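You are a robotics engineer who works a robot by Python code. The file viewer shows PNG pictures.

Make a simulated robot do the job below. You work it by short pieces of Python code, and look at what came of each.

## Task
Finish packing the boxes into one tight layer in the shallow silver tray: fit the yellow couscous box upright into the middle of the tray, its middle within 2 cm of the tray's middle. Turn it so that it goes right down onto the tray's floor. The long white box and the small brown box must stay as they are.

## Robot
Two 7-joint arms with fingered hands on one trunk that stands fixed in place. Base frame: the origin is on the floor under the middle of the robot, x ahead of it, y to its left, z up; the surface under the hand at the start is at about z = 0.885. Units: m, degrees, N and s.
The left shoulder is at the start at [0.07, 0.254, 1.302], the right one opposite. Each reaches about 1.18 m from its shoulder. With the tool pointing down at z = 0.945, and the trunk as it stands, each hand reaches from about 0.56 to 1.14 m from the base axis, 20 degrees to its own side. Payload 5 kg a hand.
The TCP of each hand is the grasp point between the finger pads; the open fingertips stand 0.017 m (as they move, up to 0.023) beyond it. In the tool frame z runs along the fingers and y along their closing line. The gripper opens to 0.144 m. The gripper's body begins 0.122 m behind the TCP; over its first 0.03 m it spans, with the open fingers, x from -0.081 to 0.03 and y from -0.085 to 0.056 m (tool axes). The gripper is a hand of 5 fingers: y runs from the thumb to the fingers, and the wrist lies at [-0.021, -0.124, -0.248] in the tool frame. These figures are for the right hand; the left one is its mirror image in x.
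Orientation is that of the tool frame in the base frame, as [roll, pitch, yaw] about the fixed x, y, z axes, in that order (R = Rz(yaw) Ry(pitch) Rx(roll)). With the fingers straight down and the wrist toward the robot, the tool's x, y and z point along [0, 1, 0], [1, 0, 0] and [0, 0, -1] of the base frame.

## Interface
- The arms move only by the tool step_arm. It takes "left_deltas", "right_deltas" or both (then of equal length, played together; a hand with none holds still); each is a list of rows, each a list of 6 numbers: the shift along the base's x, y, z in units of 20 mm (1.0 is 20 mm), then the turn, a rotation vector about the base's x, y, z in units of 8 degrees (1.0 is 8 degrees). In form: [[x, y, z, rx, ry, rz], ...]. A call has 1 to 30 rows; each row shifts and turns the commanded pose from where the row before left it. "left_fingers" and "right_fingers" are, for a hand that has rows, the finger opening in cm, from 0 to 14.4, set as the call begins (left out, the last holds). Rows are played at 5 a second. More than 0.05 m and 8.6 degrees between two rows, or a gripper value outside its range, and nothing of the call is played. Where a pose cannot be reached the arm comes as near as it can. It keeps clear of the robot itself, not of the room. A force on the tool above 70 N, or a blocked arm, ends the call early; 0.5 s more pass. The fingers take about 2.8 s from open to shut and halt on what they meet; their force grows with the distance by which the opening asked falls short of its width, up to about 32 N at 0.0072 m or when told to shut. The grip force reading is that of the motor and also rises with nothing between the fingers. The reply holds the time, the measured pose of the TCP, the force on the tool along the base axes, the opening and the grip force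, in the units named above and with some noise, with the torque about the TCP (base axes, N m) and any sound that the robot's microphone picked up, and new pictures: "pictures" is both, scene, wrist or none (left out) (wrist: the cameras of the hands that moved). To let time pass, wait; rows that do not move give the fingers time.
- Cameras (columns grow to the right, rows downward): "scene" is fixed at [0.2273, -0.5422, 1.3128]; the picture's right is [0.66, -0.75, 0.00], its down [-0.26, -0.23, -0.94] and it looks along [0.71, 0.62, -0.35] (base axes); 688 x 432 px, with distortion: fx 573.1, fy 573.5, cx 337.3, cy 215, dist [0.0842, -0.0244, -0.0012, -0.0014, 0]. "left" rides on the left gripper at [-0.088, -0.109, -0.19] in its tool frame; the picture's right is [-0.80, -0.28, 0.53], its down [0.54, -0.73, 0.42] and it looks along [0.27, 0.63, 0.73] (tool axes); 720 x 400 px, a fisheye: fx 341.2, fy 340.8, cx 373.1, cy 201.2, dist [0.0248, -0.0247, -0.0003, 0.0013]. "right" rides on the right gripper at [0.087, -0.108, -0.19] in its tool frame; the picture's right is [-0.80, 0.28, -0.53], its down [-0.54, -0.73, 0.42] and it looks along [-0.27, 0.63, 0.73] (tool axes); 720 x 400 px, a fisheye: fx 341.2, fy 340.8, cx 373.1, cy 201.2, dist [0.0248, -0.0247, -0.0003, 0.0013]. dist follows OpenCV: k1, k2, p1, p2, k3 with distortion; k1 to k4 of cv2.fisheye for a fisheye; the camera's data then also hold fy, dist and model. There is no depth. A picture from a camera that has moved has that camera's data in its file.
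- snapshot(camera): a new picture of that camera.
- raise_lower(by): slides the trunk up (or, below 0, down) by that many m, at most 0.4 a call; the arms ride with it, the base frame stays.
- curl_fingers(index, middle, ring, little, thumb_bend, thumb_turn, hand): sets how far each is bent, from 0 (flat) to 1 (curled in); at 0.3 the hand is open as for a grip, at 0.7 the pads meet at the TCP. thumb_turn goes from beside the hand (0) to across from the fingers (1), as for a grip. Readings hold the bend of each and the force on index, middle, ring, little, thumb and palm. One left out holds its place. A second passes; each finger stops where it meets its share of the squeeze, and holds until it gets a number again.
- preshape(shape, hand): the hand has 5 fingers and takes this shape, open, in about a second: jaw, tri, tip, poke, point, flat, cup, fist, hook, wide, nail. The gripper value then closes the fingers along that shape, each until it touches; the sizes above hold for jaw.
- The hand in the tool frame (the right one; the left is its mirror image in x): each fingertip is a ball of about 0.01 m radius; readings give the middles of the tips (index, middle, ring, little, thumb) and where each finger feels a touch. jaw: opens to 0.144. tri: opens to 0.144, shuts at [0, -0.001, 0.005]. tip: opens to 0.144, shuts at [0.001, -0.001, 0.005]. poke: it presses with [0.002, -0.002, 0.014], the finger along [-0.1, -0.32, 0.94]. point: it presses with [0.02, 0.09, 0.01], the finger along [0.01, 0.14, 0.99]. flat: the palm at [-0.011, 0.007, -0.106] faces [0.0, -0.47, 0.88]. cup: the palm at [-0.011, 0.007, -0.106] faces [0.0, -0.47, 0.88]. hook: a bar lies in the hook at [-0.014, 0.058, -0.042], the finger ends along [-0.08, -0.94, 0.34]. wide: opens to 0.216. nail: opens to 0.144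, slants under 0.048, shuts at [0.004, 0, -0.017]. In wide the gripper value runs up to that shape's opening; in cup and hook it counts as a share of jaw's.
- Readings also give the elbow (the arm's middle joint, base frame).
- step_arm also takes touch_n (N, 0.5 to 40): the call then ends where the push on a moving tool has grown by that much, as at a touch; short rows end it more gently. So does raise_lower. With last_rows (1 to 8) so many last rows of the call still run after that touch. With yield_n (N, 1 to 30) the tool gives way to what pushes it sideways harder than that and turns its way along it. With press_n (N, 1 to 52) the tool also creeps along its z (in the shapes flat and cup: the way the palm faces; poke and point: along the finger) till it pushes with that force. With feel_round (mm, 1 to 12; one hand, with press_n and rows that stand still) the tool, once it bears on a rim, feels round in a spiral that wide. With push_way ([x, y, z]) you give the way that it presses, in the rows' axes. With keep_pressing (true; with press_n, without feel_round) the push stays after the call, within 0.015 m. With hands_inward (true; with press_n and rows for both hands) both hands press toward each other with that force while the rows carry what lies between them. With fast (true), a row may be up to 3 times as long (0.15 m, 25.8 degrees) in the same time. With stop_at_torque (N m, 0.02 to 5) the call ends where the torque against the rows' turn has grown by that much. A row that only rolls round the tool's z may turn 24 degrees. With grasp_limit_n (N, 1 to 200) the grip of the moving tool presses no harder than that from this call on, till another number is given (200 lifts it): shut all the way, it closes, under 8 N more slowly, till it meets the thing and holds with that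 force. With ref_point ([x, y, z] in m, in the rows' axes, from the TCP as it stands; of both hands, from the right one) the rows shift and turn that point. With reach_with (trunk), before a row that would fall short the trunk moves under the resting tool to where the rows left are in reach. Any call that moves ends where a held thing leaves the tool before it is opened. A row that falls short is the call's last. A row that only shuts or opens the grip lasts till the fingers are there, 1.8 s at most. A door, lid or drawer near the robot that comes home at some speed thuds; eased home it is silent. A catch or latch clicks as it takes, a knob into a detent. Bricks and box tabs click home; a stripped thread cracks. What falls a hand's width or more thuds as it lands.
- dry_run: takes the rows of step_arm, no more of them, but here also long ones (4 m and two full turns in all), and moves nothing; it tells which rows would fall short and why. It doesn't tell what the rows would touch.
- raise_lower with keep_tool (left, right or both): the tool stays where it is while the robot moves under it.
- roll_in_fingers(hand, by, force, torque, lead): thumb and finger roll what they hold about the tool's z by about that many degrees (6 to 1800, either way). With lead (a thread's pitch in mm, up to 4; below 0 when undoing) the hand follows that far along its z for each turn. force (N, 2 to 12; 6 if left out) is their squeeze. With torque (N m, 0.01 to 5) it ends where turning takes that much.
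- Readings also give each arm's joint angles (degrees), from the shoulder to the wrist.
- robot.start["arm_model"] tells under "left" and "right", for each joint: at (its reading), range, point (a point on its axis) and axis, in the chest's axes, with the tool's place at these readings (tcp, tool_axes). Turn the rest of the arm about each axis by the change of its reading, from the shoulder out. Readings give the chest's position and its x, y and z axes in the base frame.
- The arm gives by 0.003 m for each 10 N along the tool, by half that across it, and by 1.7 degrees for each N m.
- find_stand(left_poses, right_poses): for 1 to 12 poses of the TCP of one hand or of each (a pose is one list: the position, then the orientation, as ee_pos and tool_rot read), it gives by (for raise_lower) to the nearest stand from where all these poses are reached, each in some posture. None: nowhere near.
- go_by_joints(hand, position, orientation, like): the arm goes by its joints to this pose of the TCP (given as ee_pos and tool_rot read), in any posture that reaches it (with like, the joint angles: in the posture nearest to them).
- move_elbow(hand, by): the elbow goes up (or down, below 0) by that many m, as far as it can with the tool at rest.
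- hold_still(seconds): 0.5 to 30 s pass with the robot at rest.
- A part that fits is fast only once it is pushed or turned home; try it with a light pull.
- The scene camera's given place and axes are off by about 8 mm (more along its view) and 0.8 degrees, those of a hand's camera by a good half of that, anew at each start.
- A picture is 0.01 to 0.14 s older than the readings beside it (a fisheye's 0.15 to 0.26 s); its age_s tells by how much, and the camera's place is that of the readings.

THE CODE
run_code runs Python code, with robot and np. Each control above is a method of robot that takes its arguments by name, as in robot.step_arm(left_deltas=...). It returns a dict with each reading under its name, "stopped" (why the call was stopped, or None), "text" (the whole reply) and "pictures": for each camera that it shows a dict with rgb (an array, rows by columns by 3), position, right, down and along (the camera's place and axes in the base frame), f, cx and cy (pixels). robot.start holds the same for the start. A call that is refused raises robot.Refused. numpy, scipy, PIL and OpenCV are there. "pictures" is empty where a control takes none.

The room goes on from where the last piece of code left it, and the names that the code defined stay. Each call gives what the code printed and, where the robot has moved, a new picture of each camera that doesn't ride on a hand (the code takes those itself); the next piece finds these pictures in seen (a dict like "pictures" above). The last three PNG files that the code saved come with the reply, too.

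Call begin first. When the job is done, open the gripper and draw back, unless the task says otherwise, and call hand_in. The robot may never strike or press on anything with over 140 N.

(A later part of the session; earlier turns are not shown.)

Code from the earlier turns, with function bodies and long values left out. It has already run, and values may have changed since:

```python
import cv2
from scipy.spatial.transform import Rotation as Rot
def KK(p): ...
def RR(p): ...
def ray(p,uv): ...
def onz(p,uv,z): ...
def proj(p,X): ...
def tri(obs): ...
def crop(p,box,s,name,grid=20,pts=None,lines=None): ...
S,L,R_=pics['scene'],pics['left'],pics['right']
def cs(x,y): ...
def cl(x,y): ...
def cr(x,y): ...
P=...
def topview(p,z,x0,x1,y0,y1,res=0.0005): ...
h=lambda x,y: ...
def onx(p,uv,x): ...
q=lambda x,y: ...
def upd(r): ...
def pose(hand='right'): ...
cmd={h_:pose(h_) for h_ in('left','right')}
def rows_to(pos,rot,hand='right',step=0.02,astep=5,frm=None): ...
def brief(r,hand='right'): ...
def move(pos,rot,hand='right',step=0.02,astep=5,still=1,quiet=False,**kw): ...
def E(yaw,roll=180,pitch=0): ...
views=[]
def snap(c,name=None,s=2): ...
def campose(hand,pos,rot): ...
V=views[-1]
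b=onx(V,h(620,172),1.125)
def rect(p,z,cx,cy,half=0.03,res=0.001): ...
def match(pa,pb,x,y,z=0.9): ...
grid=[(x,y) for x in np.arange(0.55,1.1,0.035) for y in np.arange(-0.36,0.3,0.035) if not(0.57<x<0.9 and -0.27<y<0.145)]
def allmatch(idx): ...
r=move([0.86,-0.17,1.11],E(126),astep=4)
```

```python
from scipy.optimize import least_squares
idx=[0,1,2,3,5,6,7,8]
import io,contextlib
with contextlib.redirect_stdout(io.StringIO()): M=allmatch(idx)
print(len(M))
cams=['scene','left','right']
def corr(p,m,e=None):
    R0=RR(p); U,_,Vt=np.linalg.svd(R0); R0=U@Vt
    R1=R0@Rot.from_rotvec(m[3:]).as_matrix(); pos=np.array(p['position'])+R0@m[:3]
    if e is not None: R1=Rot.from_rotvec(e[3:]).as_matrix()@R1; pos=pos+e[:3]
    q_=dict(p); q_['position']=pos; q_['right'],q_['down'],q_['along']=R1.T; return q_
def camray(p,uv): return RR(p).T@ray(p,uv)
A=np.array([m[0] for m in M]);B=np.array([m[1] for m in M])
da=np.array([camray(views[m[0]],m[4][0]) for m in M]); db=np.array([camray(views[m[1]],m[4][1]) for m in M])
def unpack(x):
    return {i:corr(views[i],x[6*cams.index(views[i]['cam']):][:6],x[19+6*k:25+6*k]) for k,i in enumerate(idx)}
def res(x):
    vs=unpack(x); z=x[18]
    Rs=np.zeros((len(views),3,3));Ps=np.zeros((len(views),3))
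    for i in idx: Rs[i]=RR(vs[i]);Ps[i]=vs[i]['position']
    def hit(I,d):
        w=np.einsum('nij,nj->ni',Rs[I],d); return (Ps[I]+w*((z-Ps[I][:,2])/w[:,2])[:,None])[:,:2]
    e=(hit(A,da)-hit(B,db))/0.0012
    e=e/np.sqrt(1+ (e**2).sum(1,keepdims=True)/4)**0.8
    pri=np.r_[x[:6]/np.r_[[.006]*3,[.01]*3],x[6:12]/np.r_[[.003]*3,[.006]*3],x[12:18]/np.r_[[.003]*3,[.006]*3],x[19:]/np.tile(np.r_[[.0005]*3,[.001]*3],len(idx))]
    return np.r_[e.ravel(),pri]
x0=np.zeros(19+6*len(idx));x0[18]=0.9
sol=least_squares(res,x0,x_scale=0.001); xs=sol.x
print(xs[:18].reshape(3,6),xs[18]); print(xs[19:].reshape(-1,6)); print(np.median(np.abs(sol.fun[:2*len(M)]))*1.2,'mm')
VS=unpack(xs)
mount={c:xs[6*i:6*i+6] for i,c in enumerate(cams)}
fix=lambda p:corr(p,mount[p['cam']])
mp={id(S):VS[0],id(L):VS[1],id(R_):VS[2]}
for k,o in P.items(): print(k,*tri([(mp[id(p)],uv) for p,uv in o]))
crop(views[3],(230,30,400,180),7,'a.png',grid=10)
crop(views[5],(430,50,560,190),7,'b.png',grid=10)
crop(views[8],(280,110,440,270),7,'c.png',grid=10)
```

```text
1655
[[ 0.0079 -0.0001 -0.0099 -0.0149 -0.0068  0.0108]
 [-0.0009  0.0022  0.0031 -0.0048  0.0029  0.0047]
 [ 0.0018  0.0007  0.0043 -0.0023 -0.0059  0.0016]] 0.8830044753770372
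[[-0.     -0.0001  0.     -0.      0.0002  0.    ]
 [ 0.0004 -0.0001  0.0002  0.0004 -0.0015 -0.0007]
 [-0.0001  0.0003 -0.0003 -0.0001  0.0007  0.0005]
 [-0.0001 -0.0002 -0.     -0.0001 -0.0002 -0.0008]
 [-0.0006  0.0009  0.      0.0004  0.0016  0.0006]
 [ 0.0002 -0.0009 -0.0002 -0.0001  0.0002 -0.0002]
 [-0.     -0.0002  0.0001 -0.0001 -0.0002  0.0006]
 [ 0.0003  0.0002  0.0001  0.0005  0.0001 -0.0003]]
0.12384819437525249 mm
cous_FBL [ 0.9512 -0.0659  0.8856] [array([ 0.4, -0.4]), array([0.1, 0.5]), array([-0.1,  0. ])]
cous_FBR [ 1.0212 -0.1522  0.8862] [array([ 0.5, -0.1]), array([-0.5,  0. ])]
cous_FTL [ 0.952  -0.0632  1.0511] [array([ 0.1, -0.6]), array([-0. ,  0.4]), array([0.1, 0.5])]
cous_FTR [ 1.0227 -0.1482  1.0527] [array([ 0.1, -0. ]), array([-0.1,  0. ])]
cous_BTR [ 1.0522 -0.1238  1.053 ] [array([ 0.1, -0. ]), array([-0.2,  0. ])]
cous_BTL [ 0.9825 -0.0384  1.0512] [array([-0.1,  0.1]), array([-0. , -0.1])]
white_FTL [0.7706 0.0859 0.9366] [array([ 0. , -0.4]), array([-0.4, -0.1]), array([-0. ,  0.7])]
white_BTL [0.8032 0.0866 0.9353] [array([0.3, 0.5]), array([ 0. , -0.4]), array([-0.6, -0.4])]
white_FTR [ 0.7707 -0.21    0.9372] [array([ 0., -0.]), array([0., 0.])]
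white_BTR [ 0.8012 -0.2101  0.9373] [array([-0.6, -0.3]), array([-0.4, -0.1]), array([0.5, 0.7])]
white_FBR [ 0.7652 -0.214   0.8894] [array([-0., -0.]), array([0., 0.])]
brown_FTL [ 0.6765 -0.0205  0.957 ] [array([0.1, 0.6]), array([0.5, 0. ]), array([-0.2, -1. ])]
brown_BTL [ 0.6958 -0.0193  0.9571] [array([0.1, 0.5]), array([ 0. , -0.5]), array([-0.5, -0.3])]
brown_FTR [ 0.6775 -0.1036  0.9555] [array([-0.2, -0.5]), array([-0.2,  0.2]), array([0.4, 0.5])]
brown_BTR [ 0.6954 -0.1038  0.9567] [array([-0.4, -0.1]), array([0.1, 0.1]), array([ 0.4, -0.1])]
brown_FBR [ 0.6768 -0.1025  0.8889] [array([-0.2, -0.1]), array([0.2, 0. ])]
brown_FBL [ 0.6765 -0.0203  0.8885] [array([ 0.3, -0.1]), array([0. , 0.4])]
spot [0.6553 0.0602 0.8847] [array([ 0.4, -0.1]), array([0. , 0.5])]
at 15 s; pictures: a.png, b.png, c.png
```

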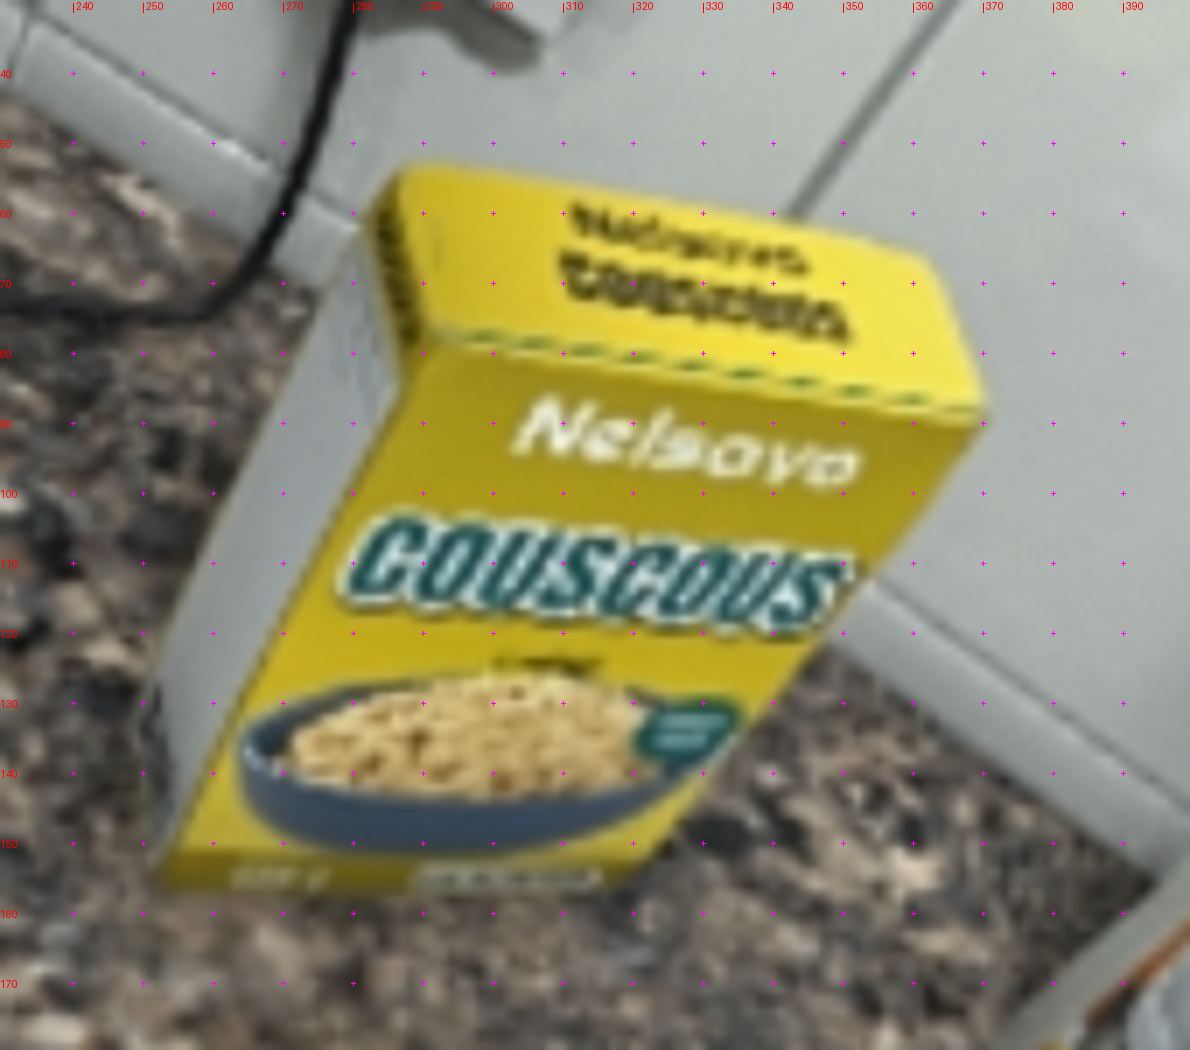

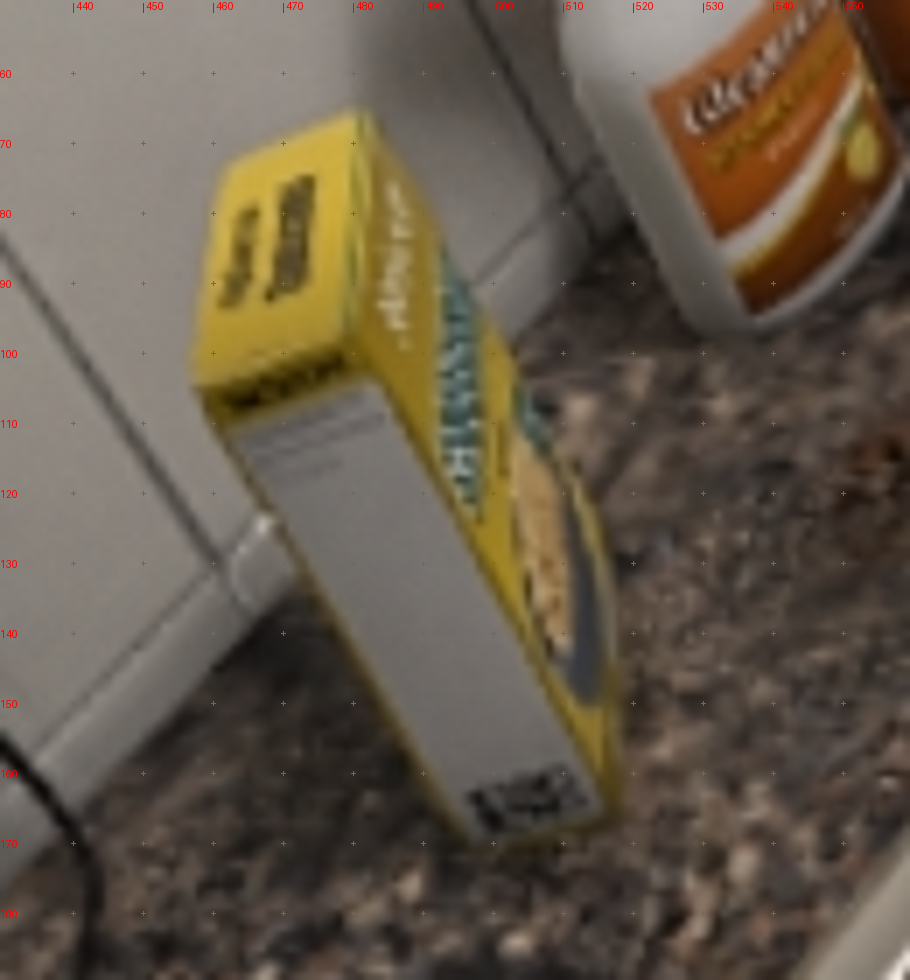

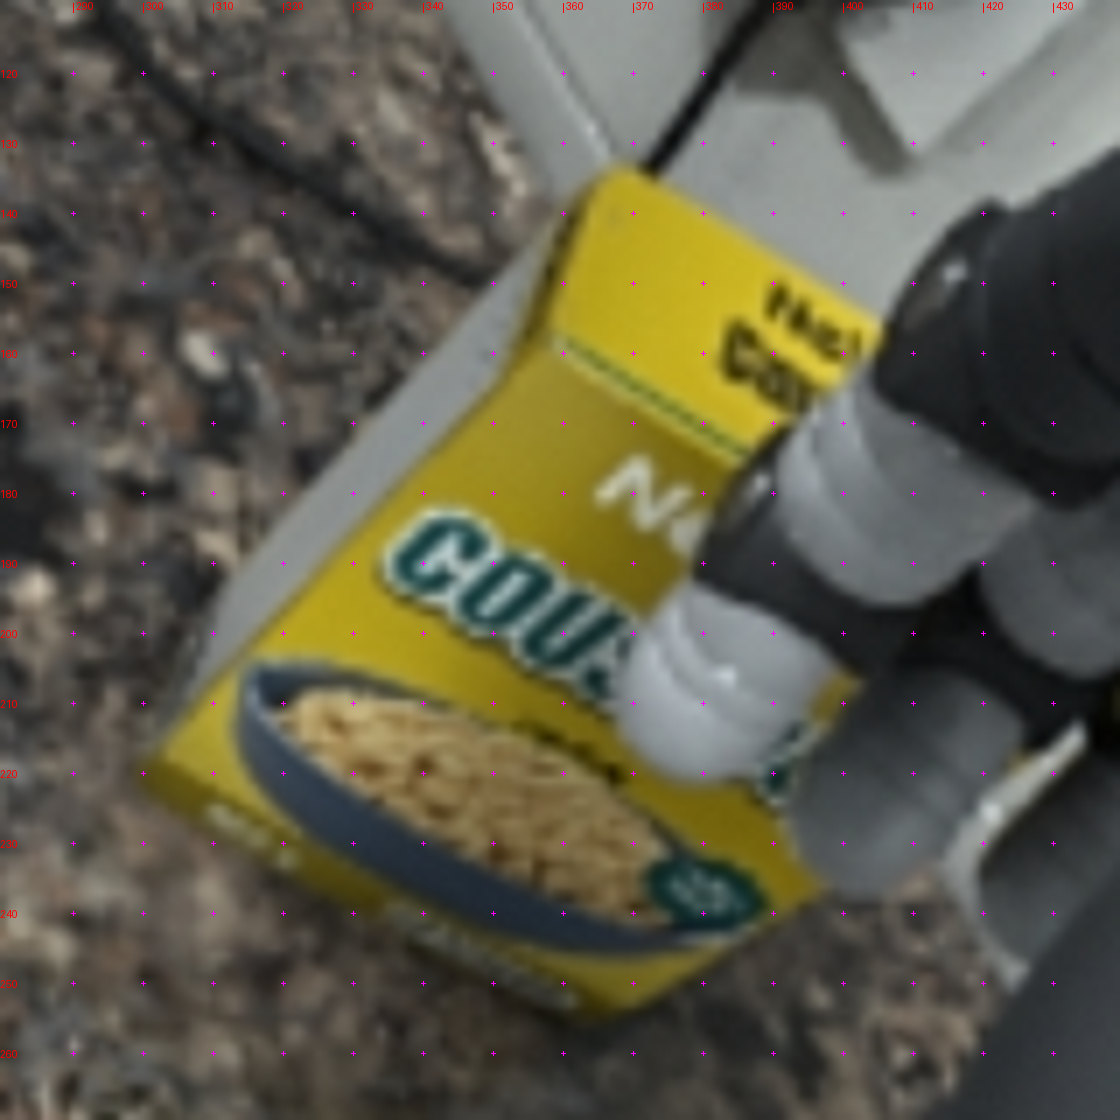

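```python
c7=lambda x0,y0,x,y:(x0+x/7-.5,y0+y/7-.5)
for n,o in {'FTL':[(3,c7(230,30,432,337)),(5,c7(430,50,356,340)),(8,c7(280,110,550,342))],
 'BTL':[(3,c7(230,30,402,162)),(5,c7(430,50,192,378)),(8,c7(280,110,615,160))],
 'FTR':[(3,c7(230,30,992,418)),(5,c7(430,50,368,106))],
 'BTR':[(3,c7(230,30,930,255)),(5,c7(430,50,224,162))]}.items():
    print(n,*tri([(VS[i],uv) for i,uv in o]))
def boxlines(c,yaw,w,t,z0,z1,n=8):
    nrm=np.array([np.cos(np.radians(yaw)),np.sin(np.radians(yaw))]); u=np.array([-nrm[1],nrm[0]])
    cs_=[np.array(c)+a*w/2*u+b*t/2*nrm for a,b in[(1,1),(1,-1),(-1,-1),(-1,1)]]
    Ls=[]
    for i in range(4):
        a,b=cs_[i],cs_[(i+1)%4]
        Ls+=[np.linspace([*a,z0],[*b,z0],n),np.linspace([*a,z1],[*b,z1],n),np.linspace([*a,z0],[*a,z1],n)]
    return Ls
for nm,i in zip('abc',(3,5,8)): topview(VS[i],0.900,0.57,0.89,-0.28,0.16,res=0.0004).save(nm+'.png')
```

```text
FTL [ 0.9534 -0.0642  1.0495] [array([0.2, 0.7]), array([-0.7, -0.3]), array([-0.7,  0.1])]
BTL [ 0.9824 -0.0387  1.0542] [array([ 0. , -0.2]), array([0.5, 0.3]), array([ 0.5, -0.4])]
FTR [ 1.0215 -0.1491  1.0528] [array([-0.2,  0.3]), array([-0.2, -0.1])]
BTR [ 1.0558 -0.1222  1.0526] [array([ 0. , -0.1]), array([0.1, 0. ])]
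at 15 s; pictures: a.png, b.png, c.png
```

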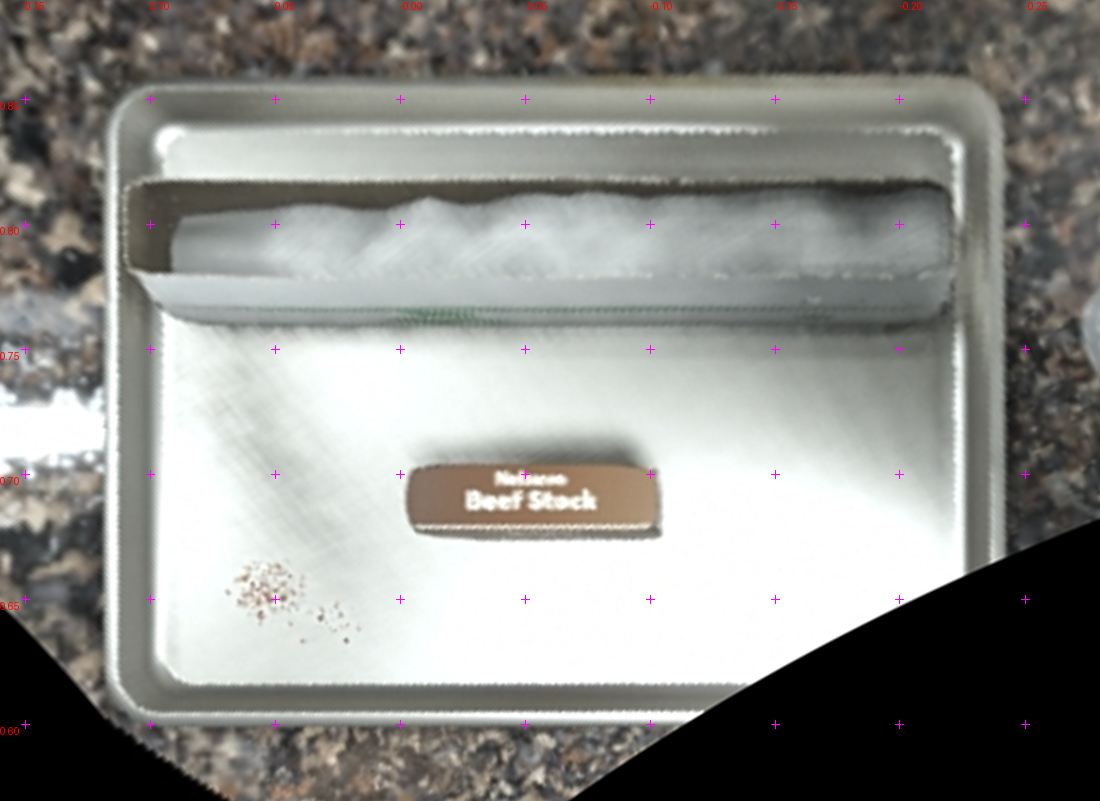

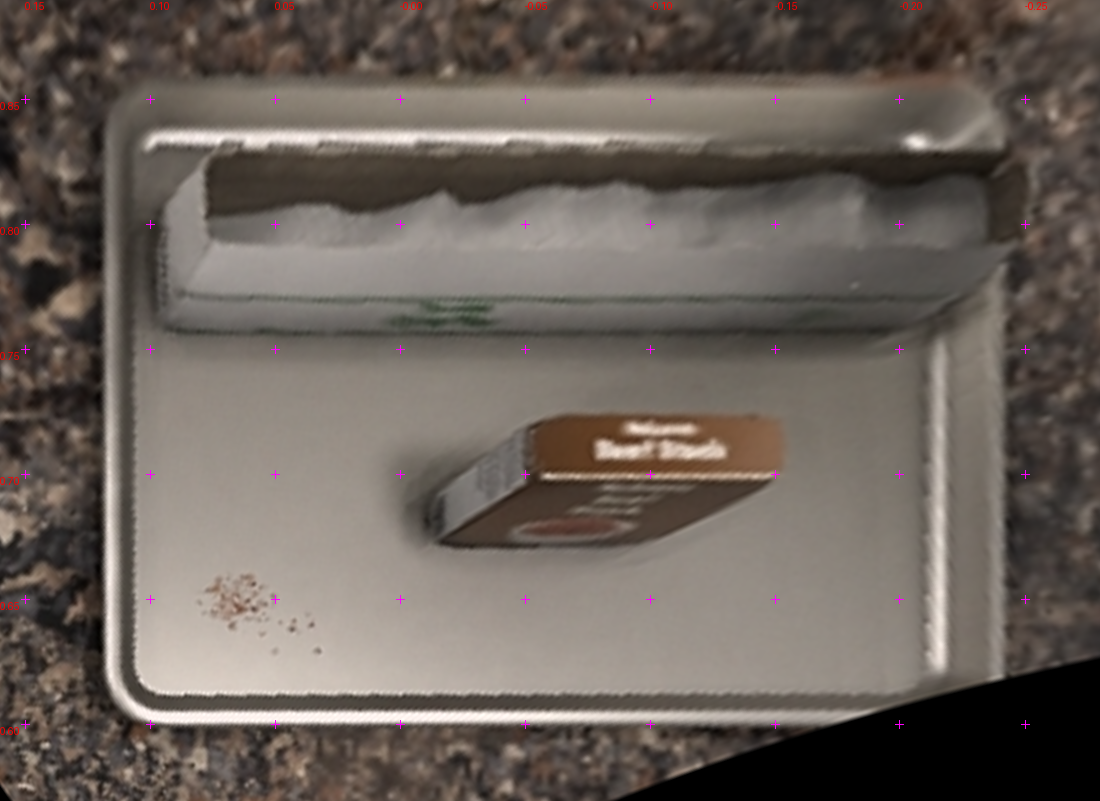

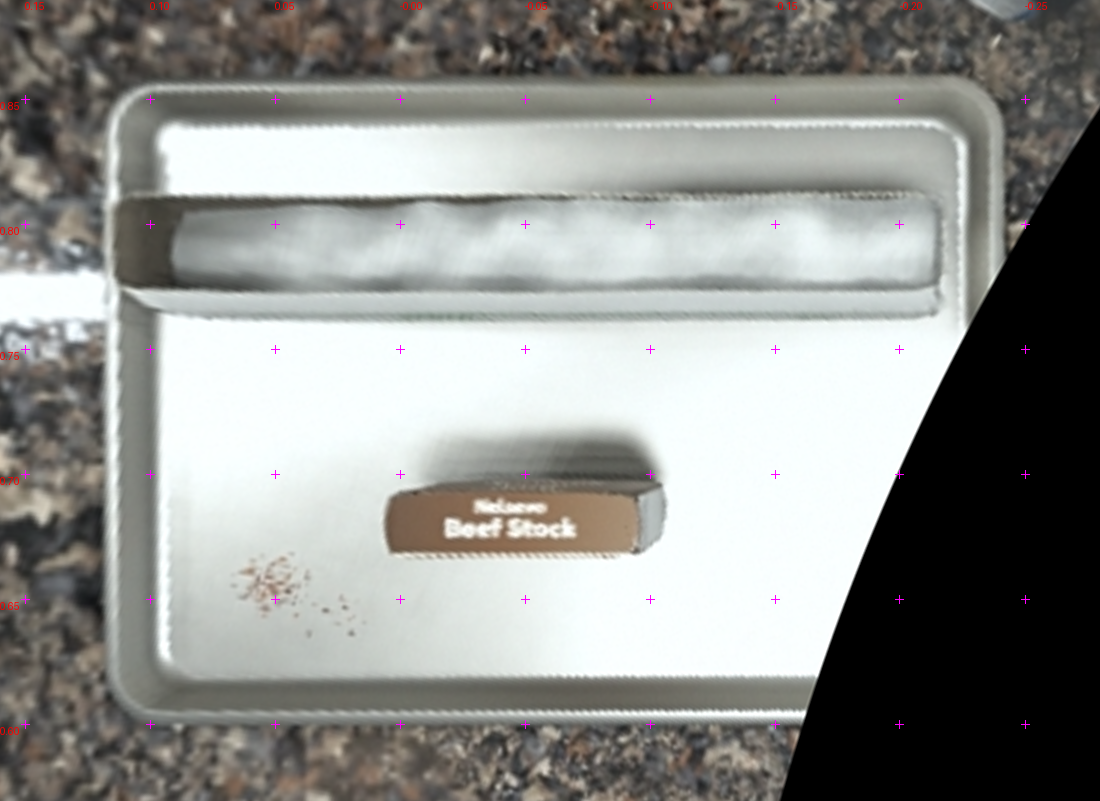

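```python
for i in (6,):
    b=onx(VS[i],h(620,172),1.138); print('shelf back corner',b,'front',onz(VS[i],h(706,68),b[2]))
print('wall',onz(VS[2],h(560,160),0.883),onz(VS[1],h(960,100),0.883))
G=E(129.5); Gm=G.as_matrix()
bc=np.array([1.003,-0.0935,0])
gp=bc+0.005*Gm[:,0]
print(gp)
r=move([0.945,-0.135,1.095],G,step=0.012,touch_n=8)
robot.hold_still(seconds=0.5); snap('right','a.png'); snap('left','b.png');
```

```text
shelf back corner [ 1.138  -0.0941  1.4026] front [ 0.9165 -0.0785  1.4026]
wall [ 1.1303 -0.1763  0.883 ] [ 1.1276 -0.0451  0.883 ]
[ 0.9998 -0.0896  0.    ]
t 18.8 stopped None
   ee_pos [0.9445, -0.1343, 1.0945]
   tool_rot [-179.8, -0.1, 129.8]
   force [-0.4, 0.7, 0.1]
   ft_torque [-0.02, -0.02, -0.02]
   width 0.09
   finger_force 0.0
   finger forces [0.0, 0.1, 0.1, 0.1, 0.0, 0.0]
   joint angles [68.4, 19.6, -38.1, 67.9, 56.8, -82.0, -10.4]
   elbow [0.4984, -0.3938, 1.162]
at 19 s; pictures: scene, a.png, b.png
```

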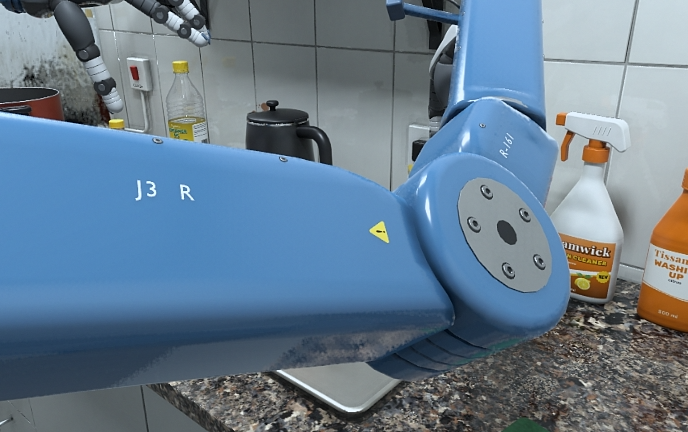

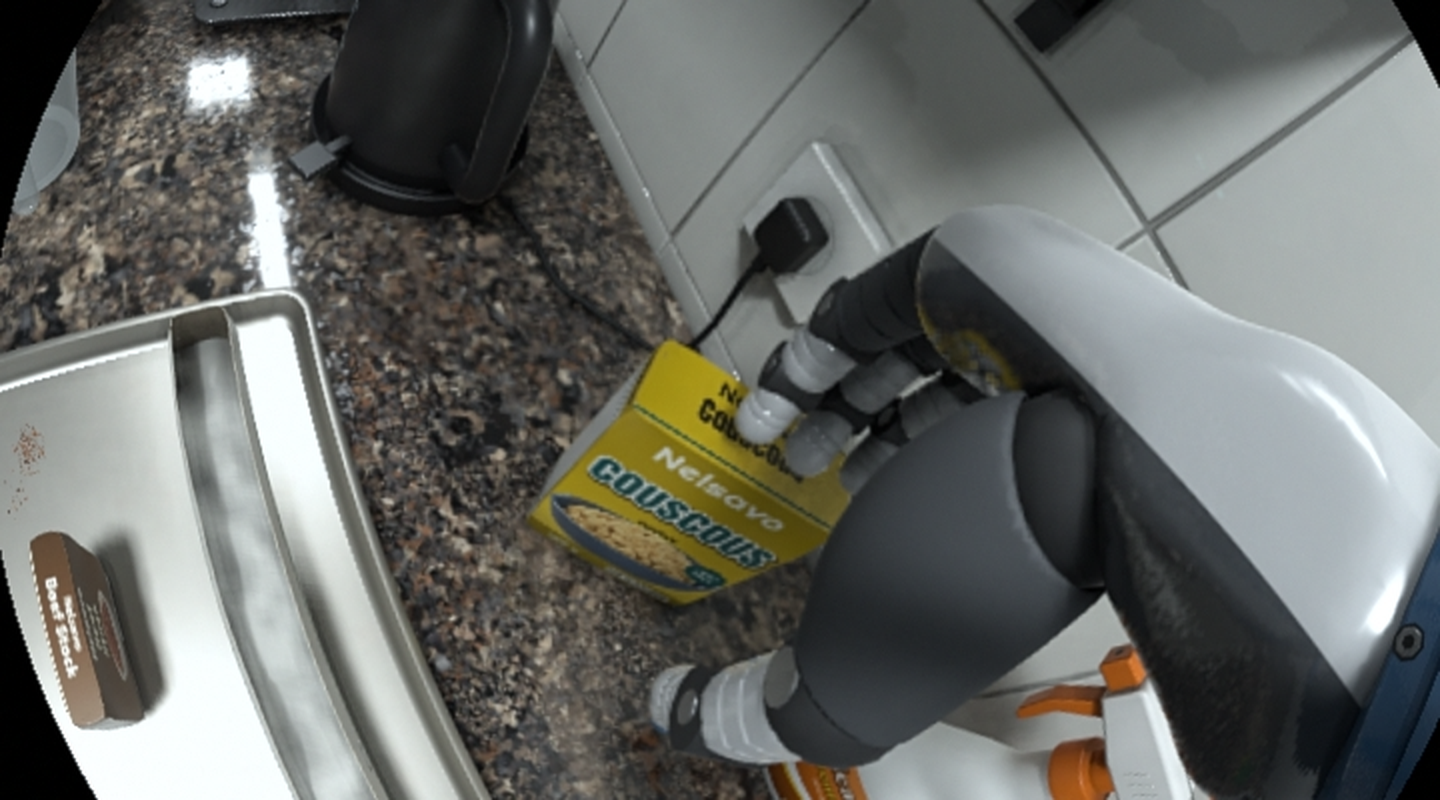

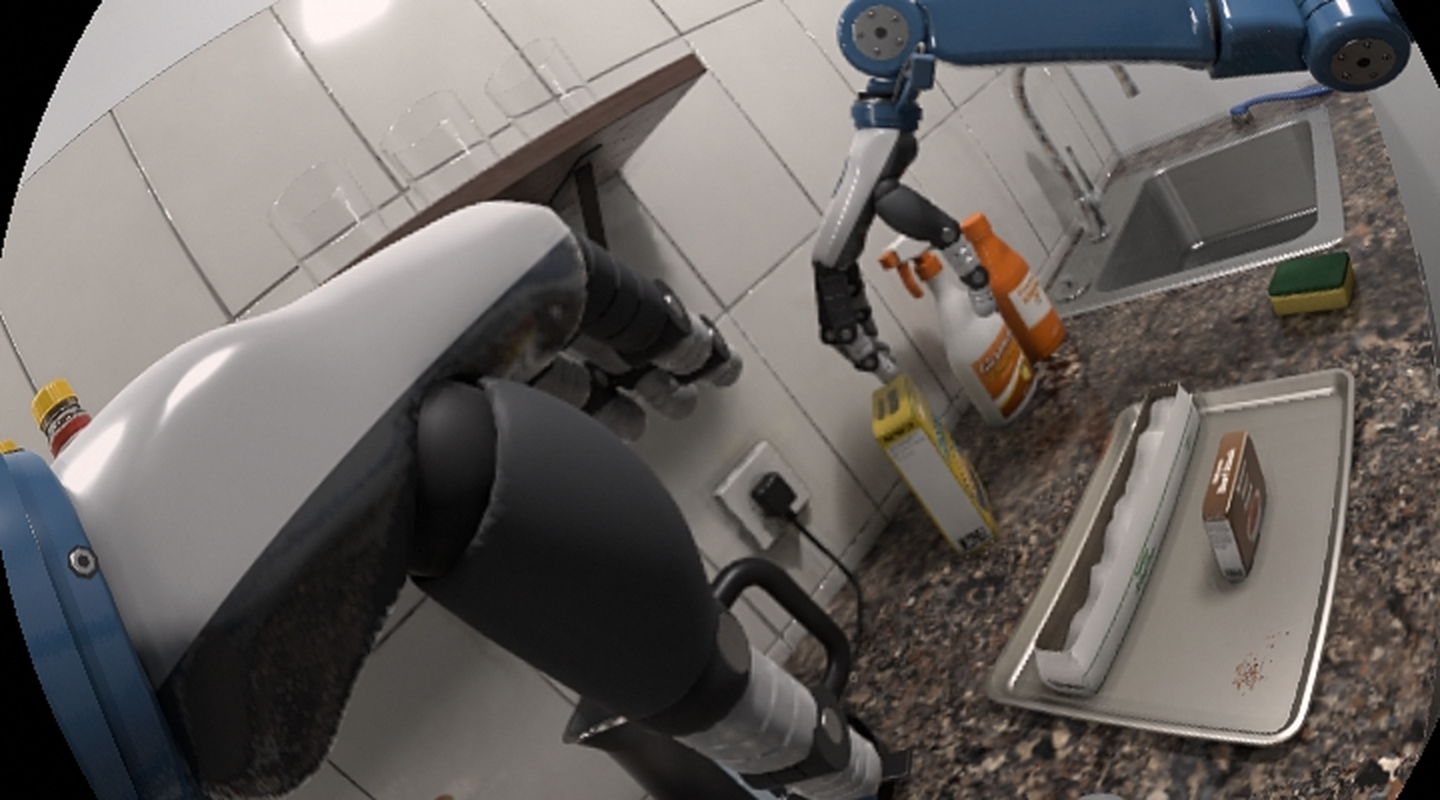

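```python
r=move([gp[0],gp[1],1.087],G,step=0.01,touch_n=5)
robot.hold_still(seconds=0.5); pr=snap('right'); pl=snap('left')
BL=boxlines(bc[:2],39.5,0.111,0.040,0.883,1.053)
crop(pr,(150,80,560,400),3,'a.png',grid=0,lines=[proj(fix(pr),l) for l in BL])
crop(pl,(280,0,620,300),3.5,'b.png',grid=0,lines=[proj(fix(pl),l) for l in BL])
print(r['right_fingertips'])
```

```text
t 22.7 stopped None
   ee_pos [0.9993, -0.0884, 1.0861]
   tool_rot [-179.8, 0.0, 129.6]
   force [0.2, -0.4, -0.1]
   ft_torque [-0.01, 0.02, 0.02]
   width 0.09
   finger_force 0.1
   finger forces [0.1, 0.1, 0.0, 0.1, 0.0, 0.0]
   joint angles [74.1, 11.2, -39.5, 50.7, 55.1, -76.5, -16.0]
   elbow [0.5247, -0.3224, 1.2009]
[[0.0083, 0.0554, 0.0059], [-0.015, 0.0549, 0.0054], [-0.039, 0.0557, 0.0], [-0.0609, 0.0574, -0.0176], [-0.0007, -0.0562, 0.0039]]
at 23 s; pictures: scene, a.png, b.png
```

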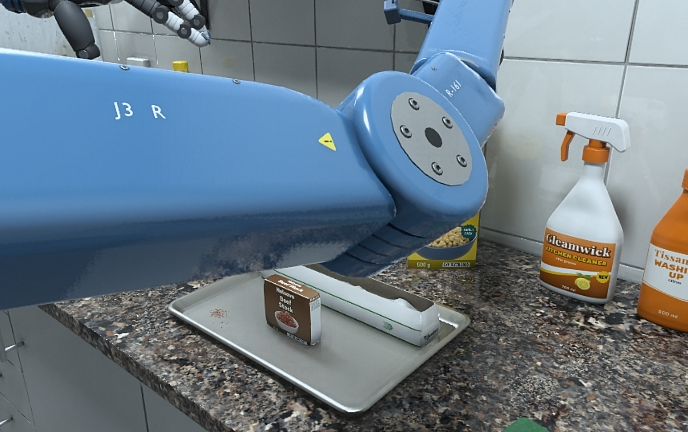

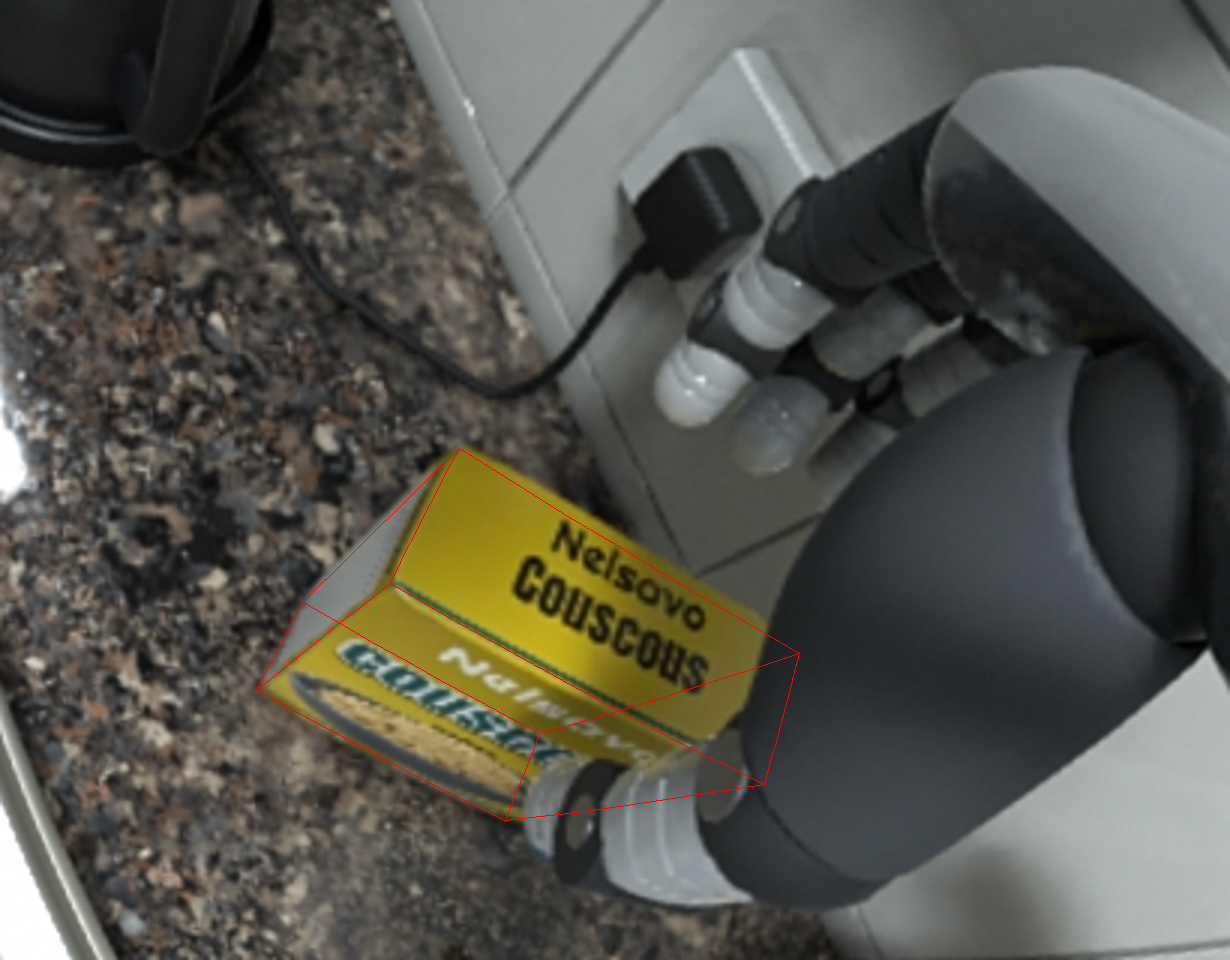

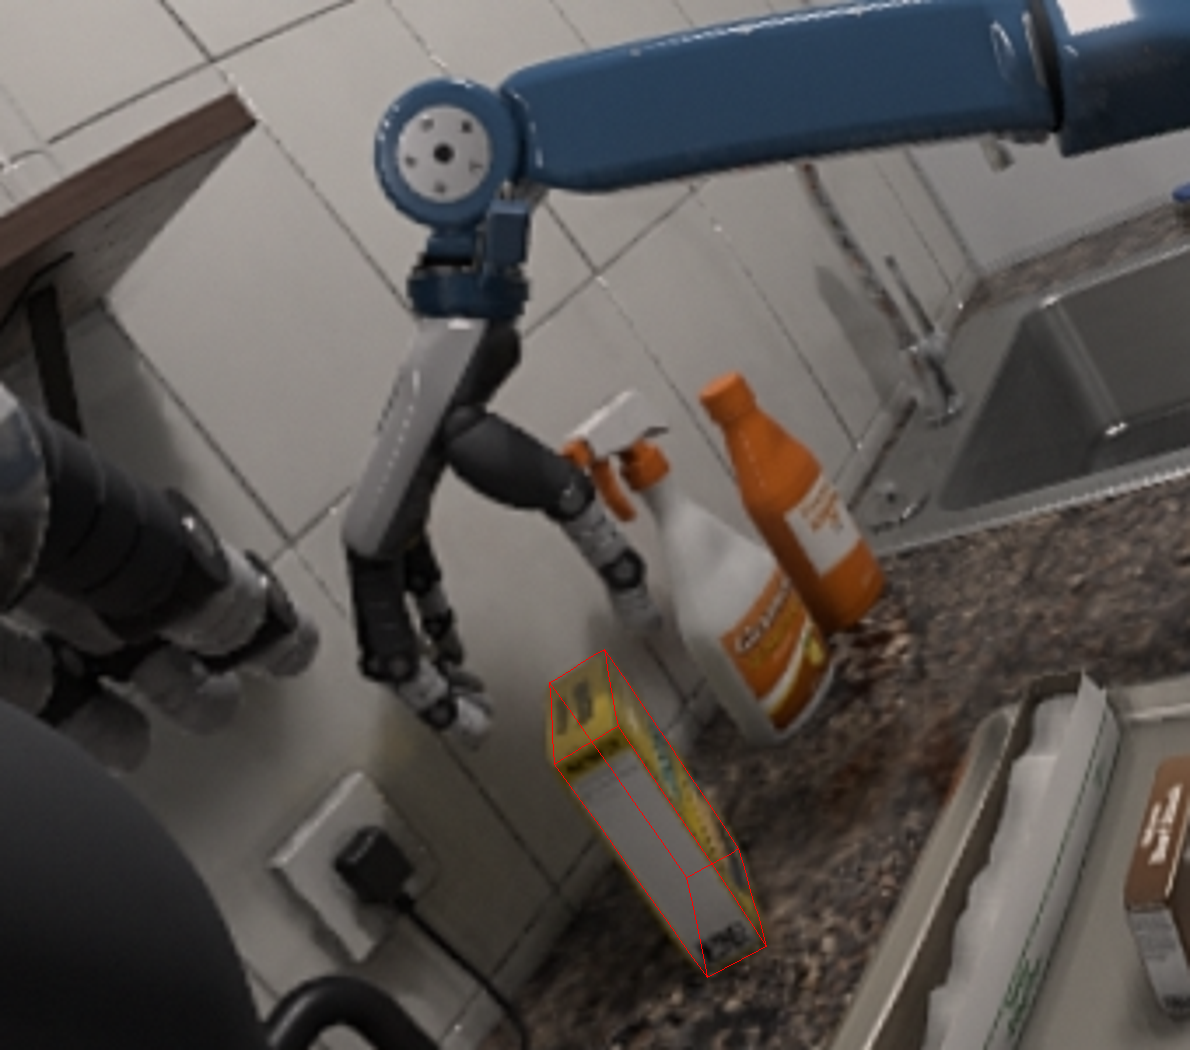

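```python
r=move([gp[0]+0.0005,gp[1]-0.0005,1.018],G,step=0.008,touch_n=4)
if not r['stopped']:
    r=move(*cmd['right'],right_fingers=5.6,still=3)
robot.hold_still(seconds=0.5); pr=snap('right'); pl=snap('left')
crop(pr,(150,80,560,400),3,'a.png',grid=0,lines=[proj(fix(pr),l) for l in BL])
crop(pl,(280,0,620,300),3.5,'b.png',grid=0,lines=[proj(fix(pl),l) for l in BL])
print(r['right_fingertips'])
```

```text
t 26.5 stopped None
   ee_pos [1.0009, -0.0887, 1.0182]
   tool_rot [-179.9, 0.1, 129.6]
   force [0.1, -0.8, 0.7]
   ft_torque [0.0, 0.0, 0.0]
   width 0.09
   finger_force 0.1
   finger forces [0.0, 0.1, 0.0, 0.1, 0.0, 0.1]
   joint angles [70.2, 11.6, -41.3, 50.4, 55.3, -71.6, -17.0]
   elbow [0.5157, -0.3277, 1.1683]
t 28.5 stopped None
   ee_pos [1.0009, -0.0888, 1.0182]
   tool_rot [-179.9, 0.1, 129.6]
   force [0.4, -0.6, -0.1]
   ft_torque [-0.02, 0.01, 0.0]
   width 0.0572
   finger_force 0.1
   finger forces [0.0, 0.0, 0.1, 0.1, 0.0, 0.0]
   joint angles [70.2, 11.6, -41.3, 50.4, 55.3, -71.6, -17.1]
   elbow [0.5157, -0.3277, 1.1683]
[[0.0086, 0.0386, 0.005], [-0.0149, 0.0374, 0.0047], [-0.0394, 0.0387, -0.0008], [-0.0602, 0.0419, -0.0183], [-0.0004, -0.0405, 0.0041]]
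at 29 s; pictures: scene, a.png, b.png
```

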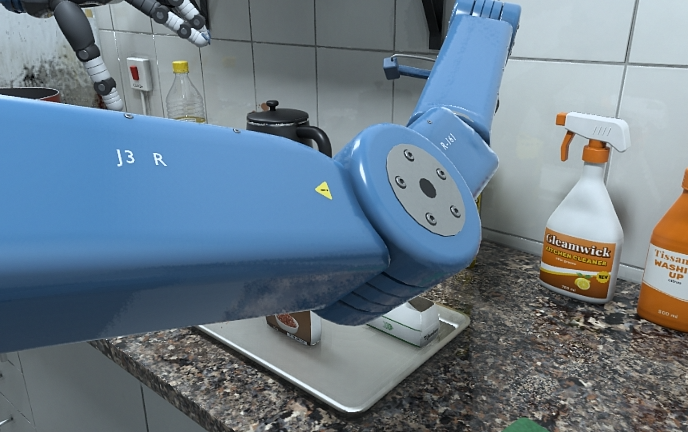

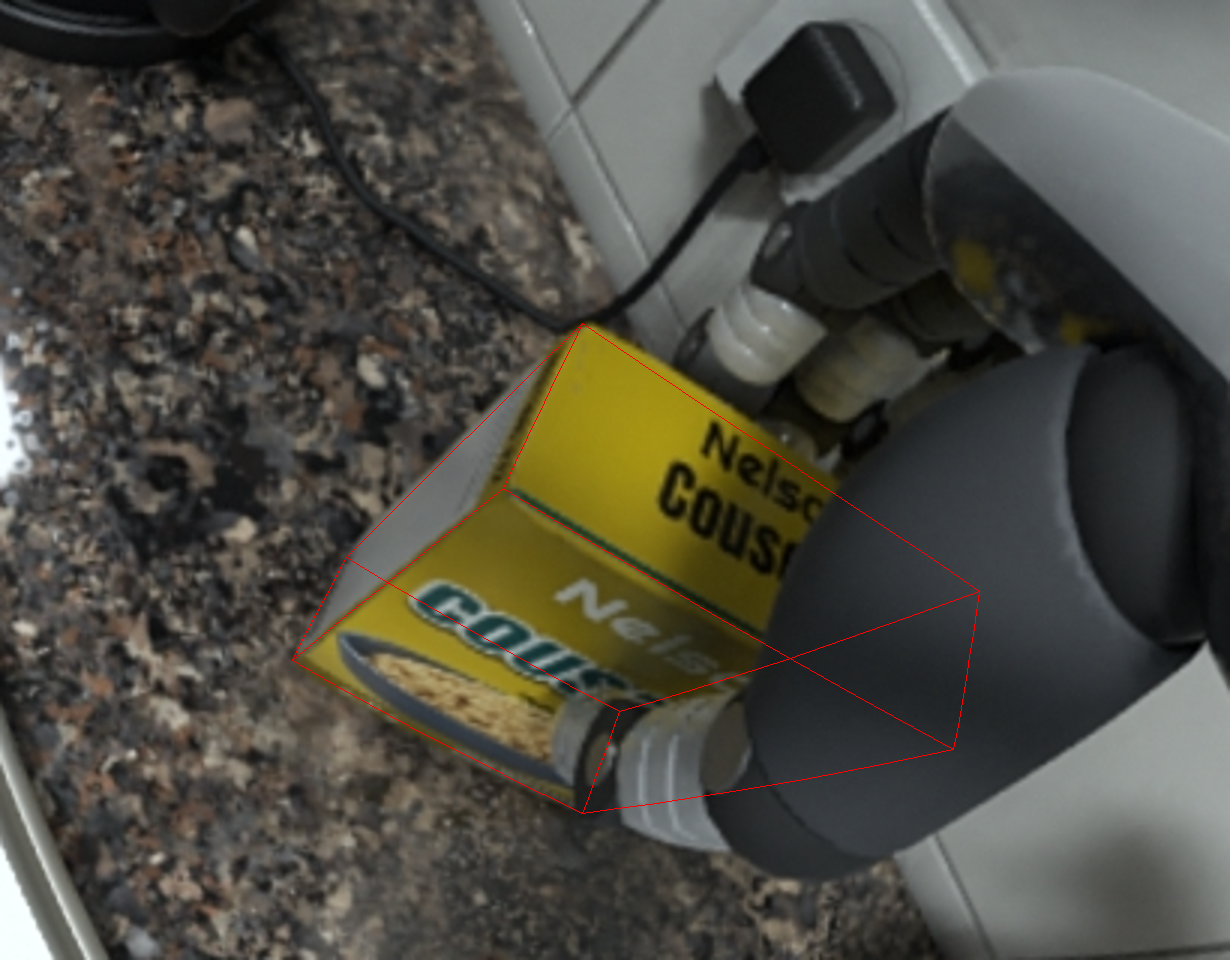

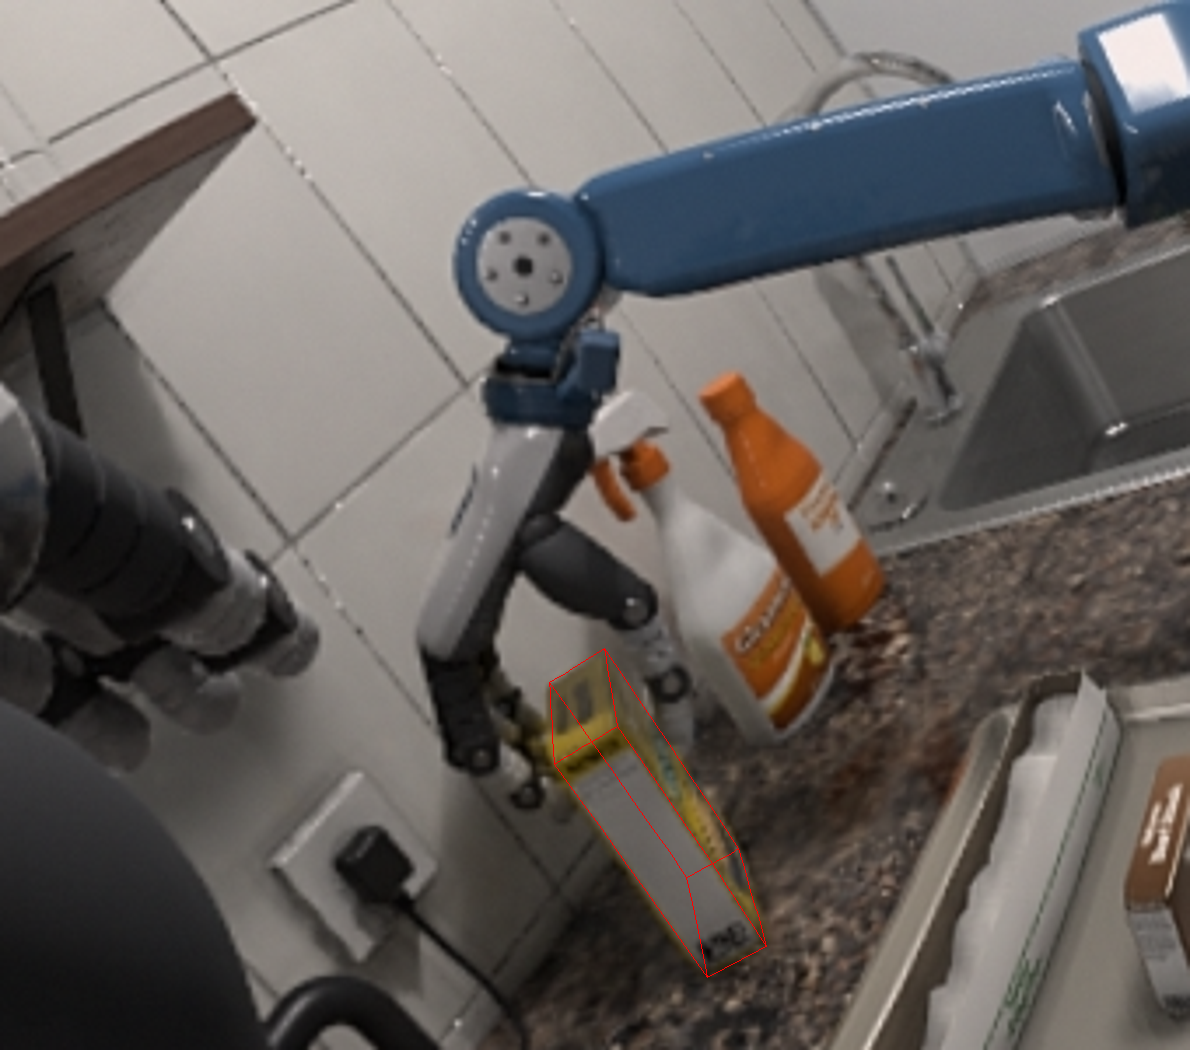

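```python
r=move(*cmd['right'],right_fingers=0,grasp_limit_n=15,still=5)
r=upd(robot.hold_still(seconds=0.8)); print(r['text'])
pr=snap('right'); pl=snap('left')
crop(pr,(150,80,560,400),3,'a.png',grid=0,lines=[proj(fix(pr),l) for l in BL])
crop(pl,(280,0,620,300),3.5,'b.png',grid=0,lines=[proj(fix(pl),l) for l in BL])
```

```text
t 31.0 stopped None
   ee_pos [1.0018, -0.0891, 1.0178]
   tool_rot [-179.8, 0.0, 129.8]
   force [1.1, -0.6, -0.3]
   ft_torque [0.03, 0.07, 0.02]
   width 0.0401
   finger_force 15.0
   finger forces [8.1, 5.0, 1.2, 1.0, 14.8, 0.0]
   joint angles [70.3, 11.6, -41.3, 50.2, 55.3, -71.7, -17.3]
   elbow [0.5157, -0.3277, 1.1683]
clock: 31.8
left_ee_pos: [0.7076, 0.2315, 1.2105]
left_tool_rot: [144.9, -0.1, 45.0]
left_force: [-0.7, 0.0, -0.3]
left_mean force: [-0.07, -0.08, 0.17]
left_ft_torque: [0.0, 0.02, -0.01]
left_width: 0.1437
left_finger_force: 0.1
left_shape: jaw
left_bend: [0.3, 0.3, 0.3, 0.3, 0.3, 0.97]
left_finger forces: [0.1, 0.0, 0.1, 0.0, 0.0, 0.1]
left_fingertips: [[-0.009, 0.0811, 0.005], [0.0156, 0.0825, 0.0058], [0.039, 0.0831, -0.0003], [0.0614, 0.0804, -0.0262], [0.0, -0.0833, 0.003]]
left_joint angles: [43.4, 64.7, -27.1, 121.7, 83.2, -43.1, -0.1]
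left_elbow: [0.2408, 0.674, 1.1644]
right_ee_pos: [1.0018, -0.089, 1.0179]
right_tool_rot: [-179.9, 0.0, 129.8]
right_force: [1.0, -0.3, -0.8]
right_mean force: [0.8, -0.45, 0.17]
right_ft_torque: [-0.03, 0.06, 0.08]
right_width: 0.0398
right_finger_force: 15.2
right_shape: jaw
right_bend: [0.59, 0.59, 0.6, 0.62, 0.58, 1.0]
right_finger forces: [8.0, 4.7, 1.2, 1.5, 14.8, 0.1]
right_fingertips: [[0.0079, 0.0282, 0.0062], [-0.0162, 0.0285, 0.0064], [-0.0388, 0.0289, 0.0006], [-0.0608, 0.0283, -0.0168], [0.0017, -0.0336, 0.0036]]
right_touch: [[0.0088, 0.0227, 0.0061], [-0.0163, 0.0214, 0.0069], [-0.0391, 0.0211, 0.0003], [-0.0599, 0.0201, -0.0171], [-0.0004, -0.0255, 0.0041]]
right_joint angles: [70.2, 11.6, -41.2, 50.2, 55.4, -71.7, -17.3]
right_elbow: [0.5157, -0.3277, 1.1683]
trunk travel left (down, up): [-0.4, 0.54]
chest position: [0.0083, 0.0013, 1.2993]
chest axes: [[1.0, 0.0, -0.0063], [0.0, 1.0, -0.0015], [0.0063, 0.0015, 1.0]]
at 32 s; pictures: scene, a.png, b.png
```

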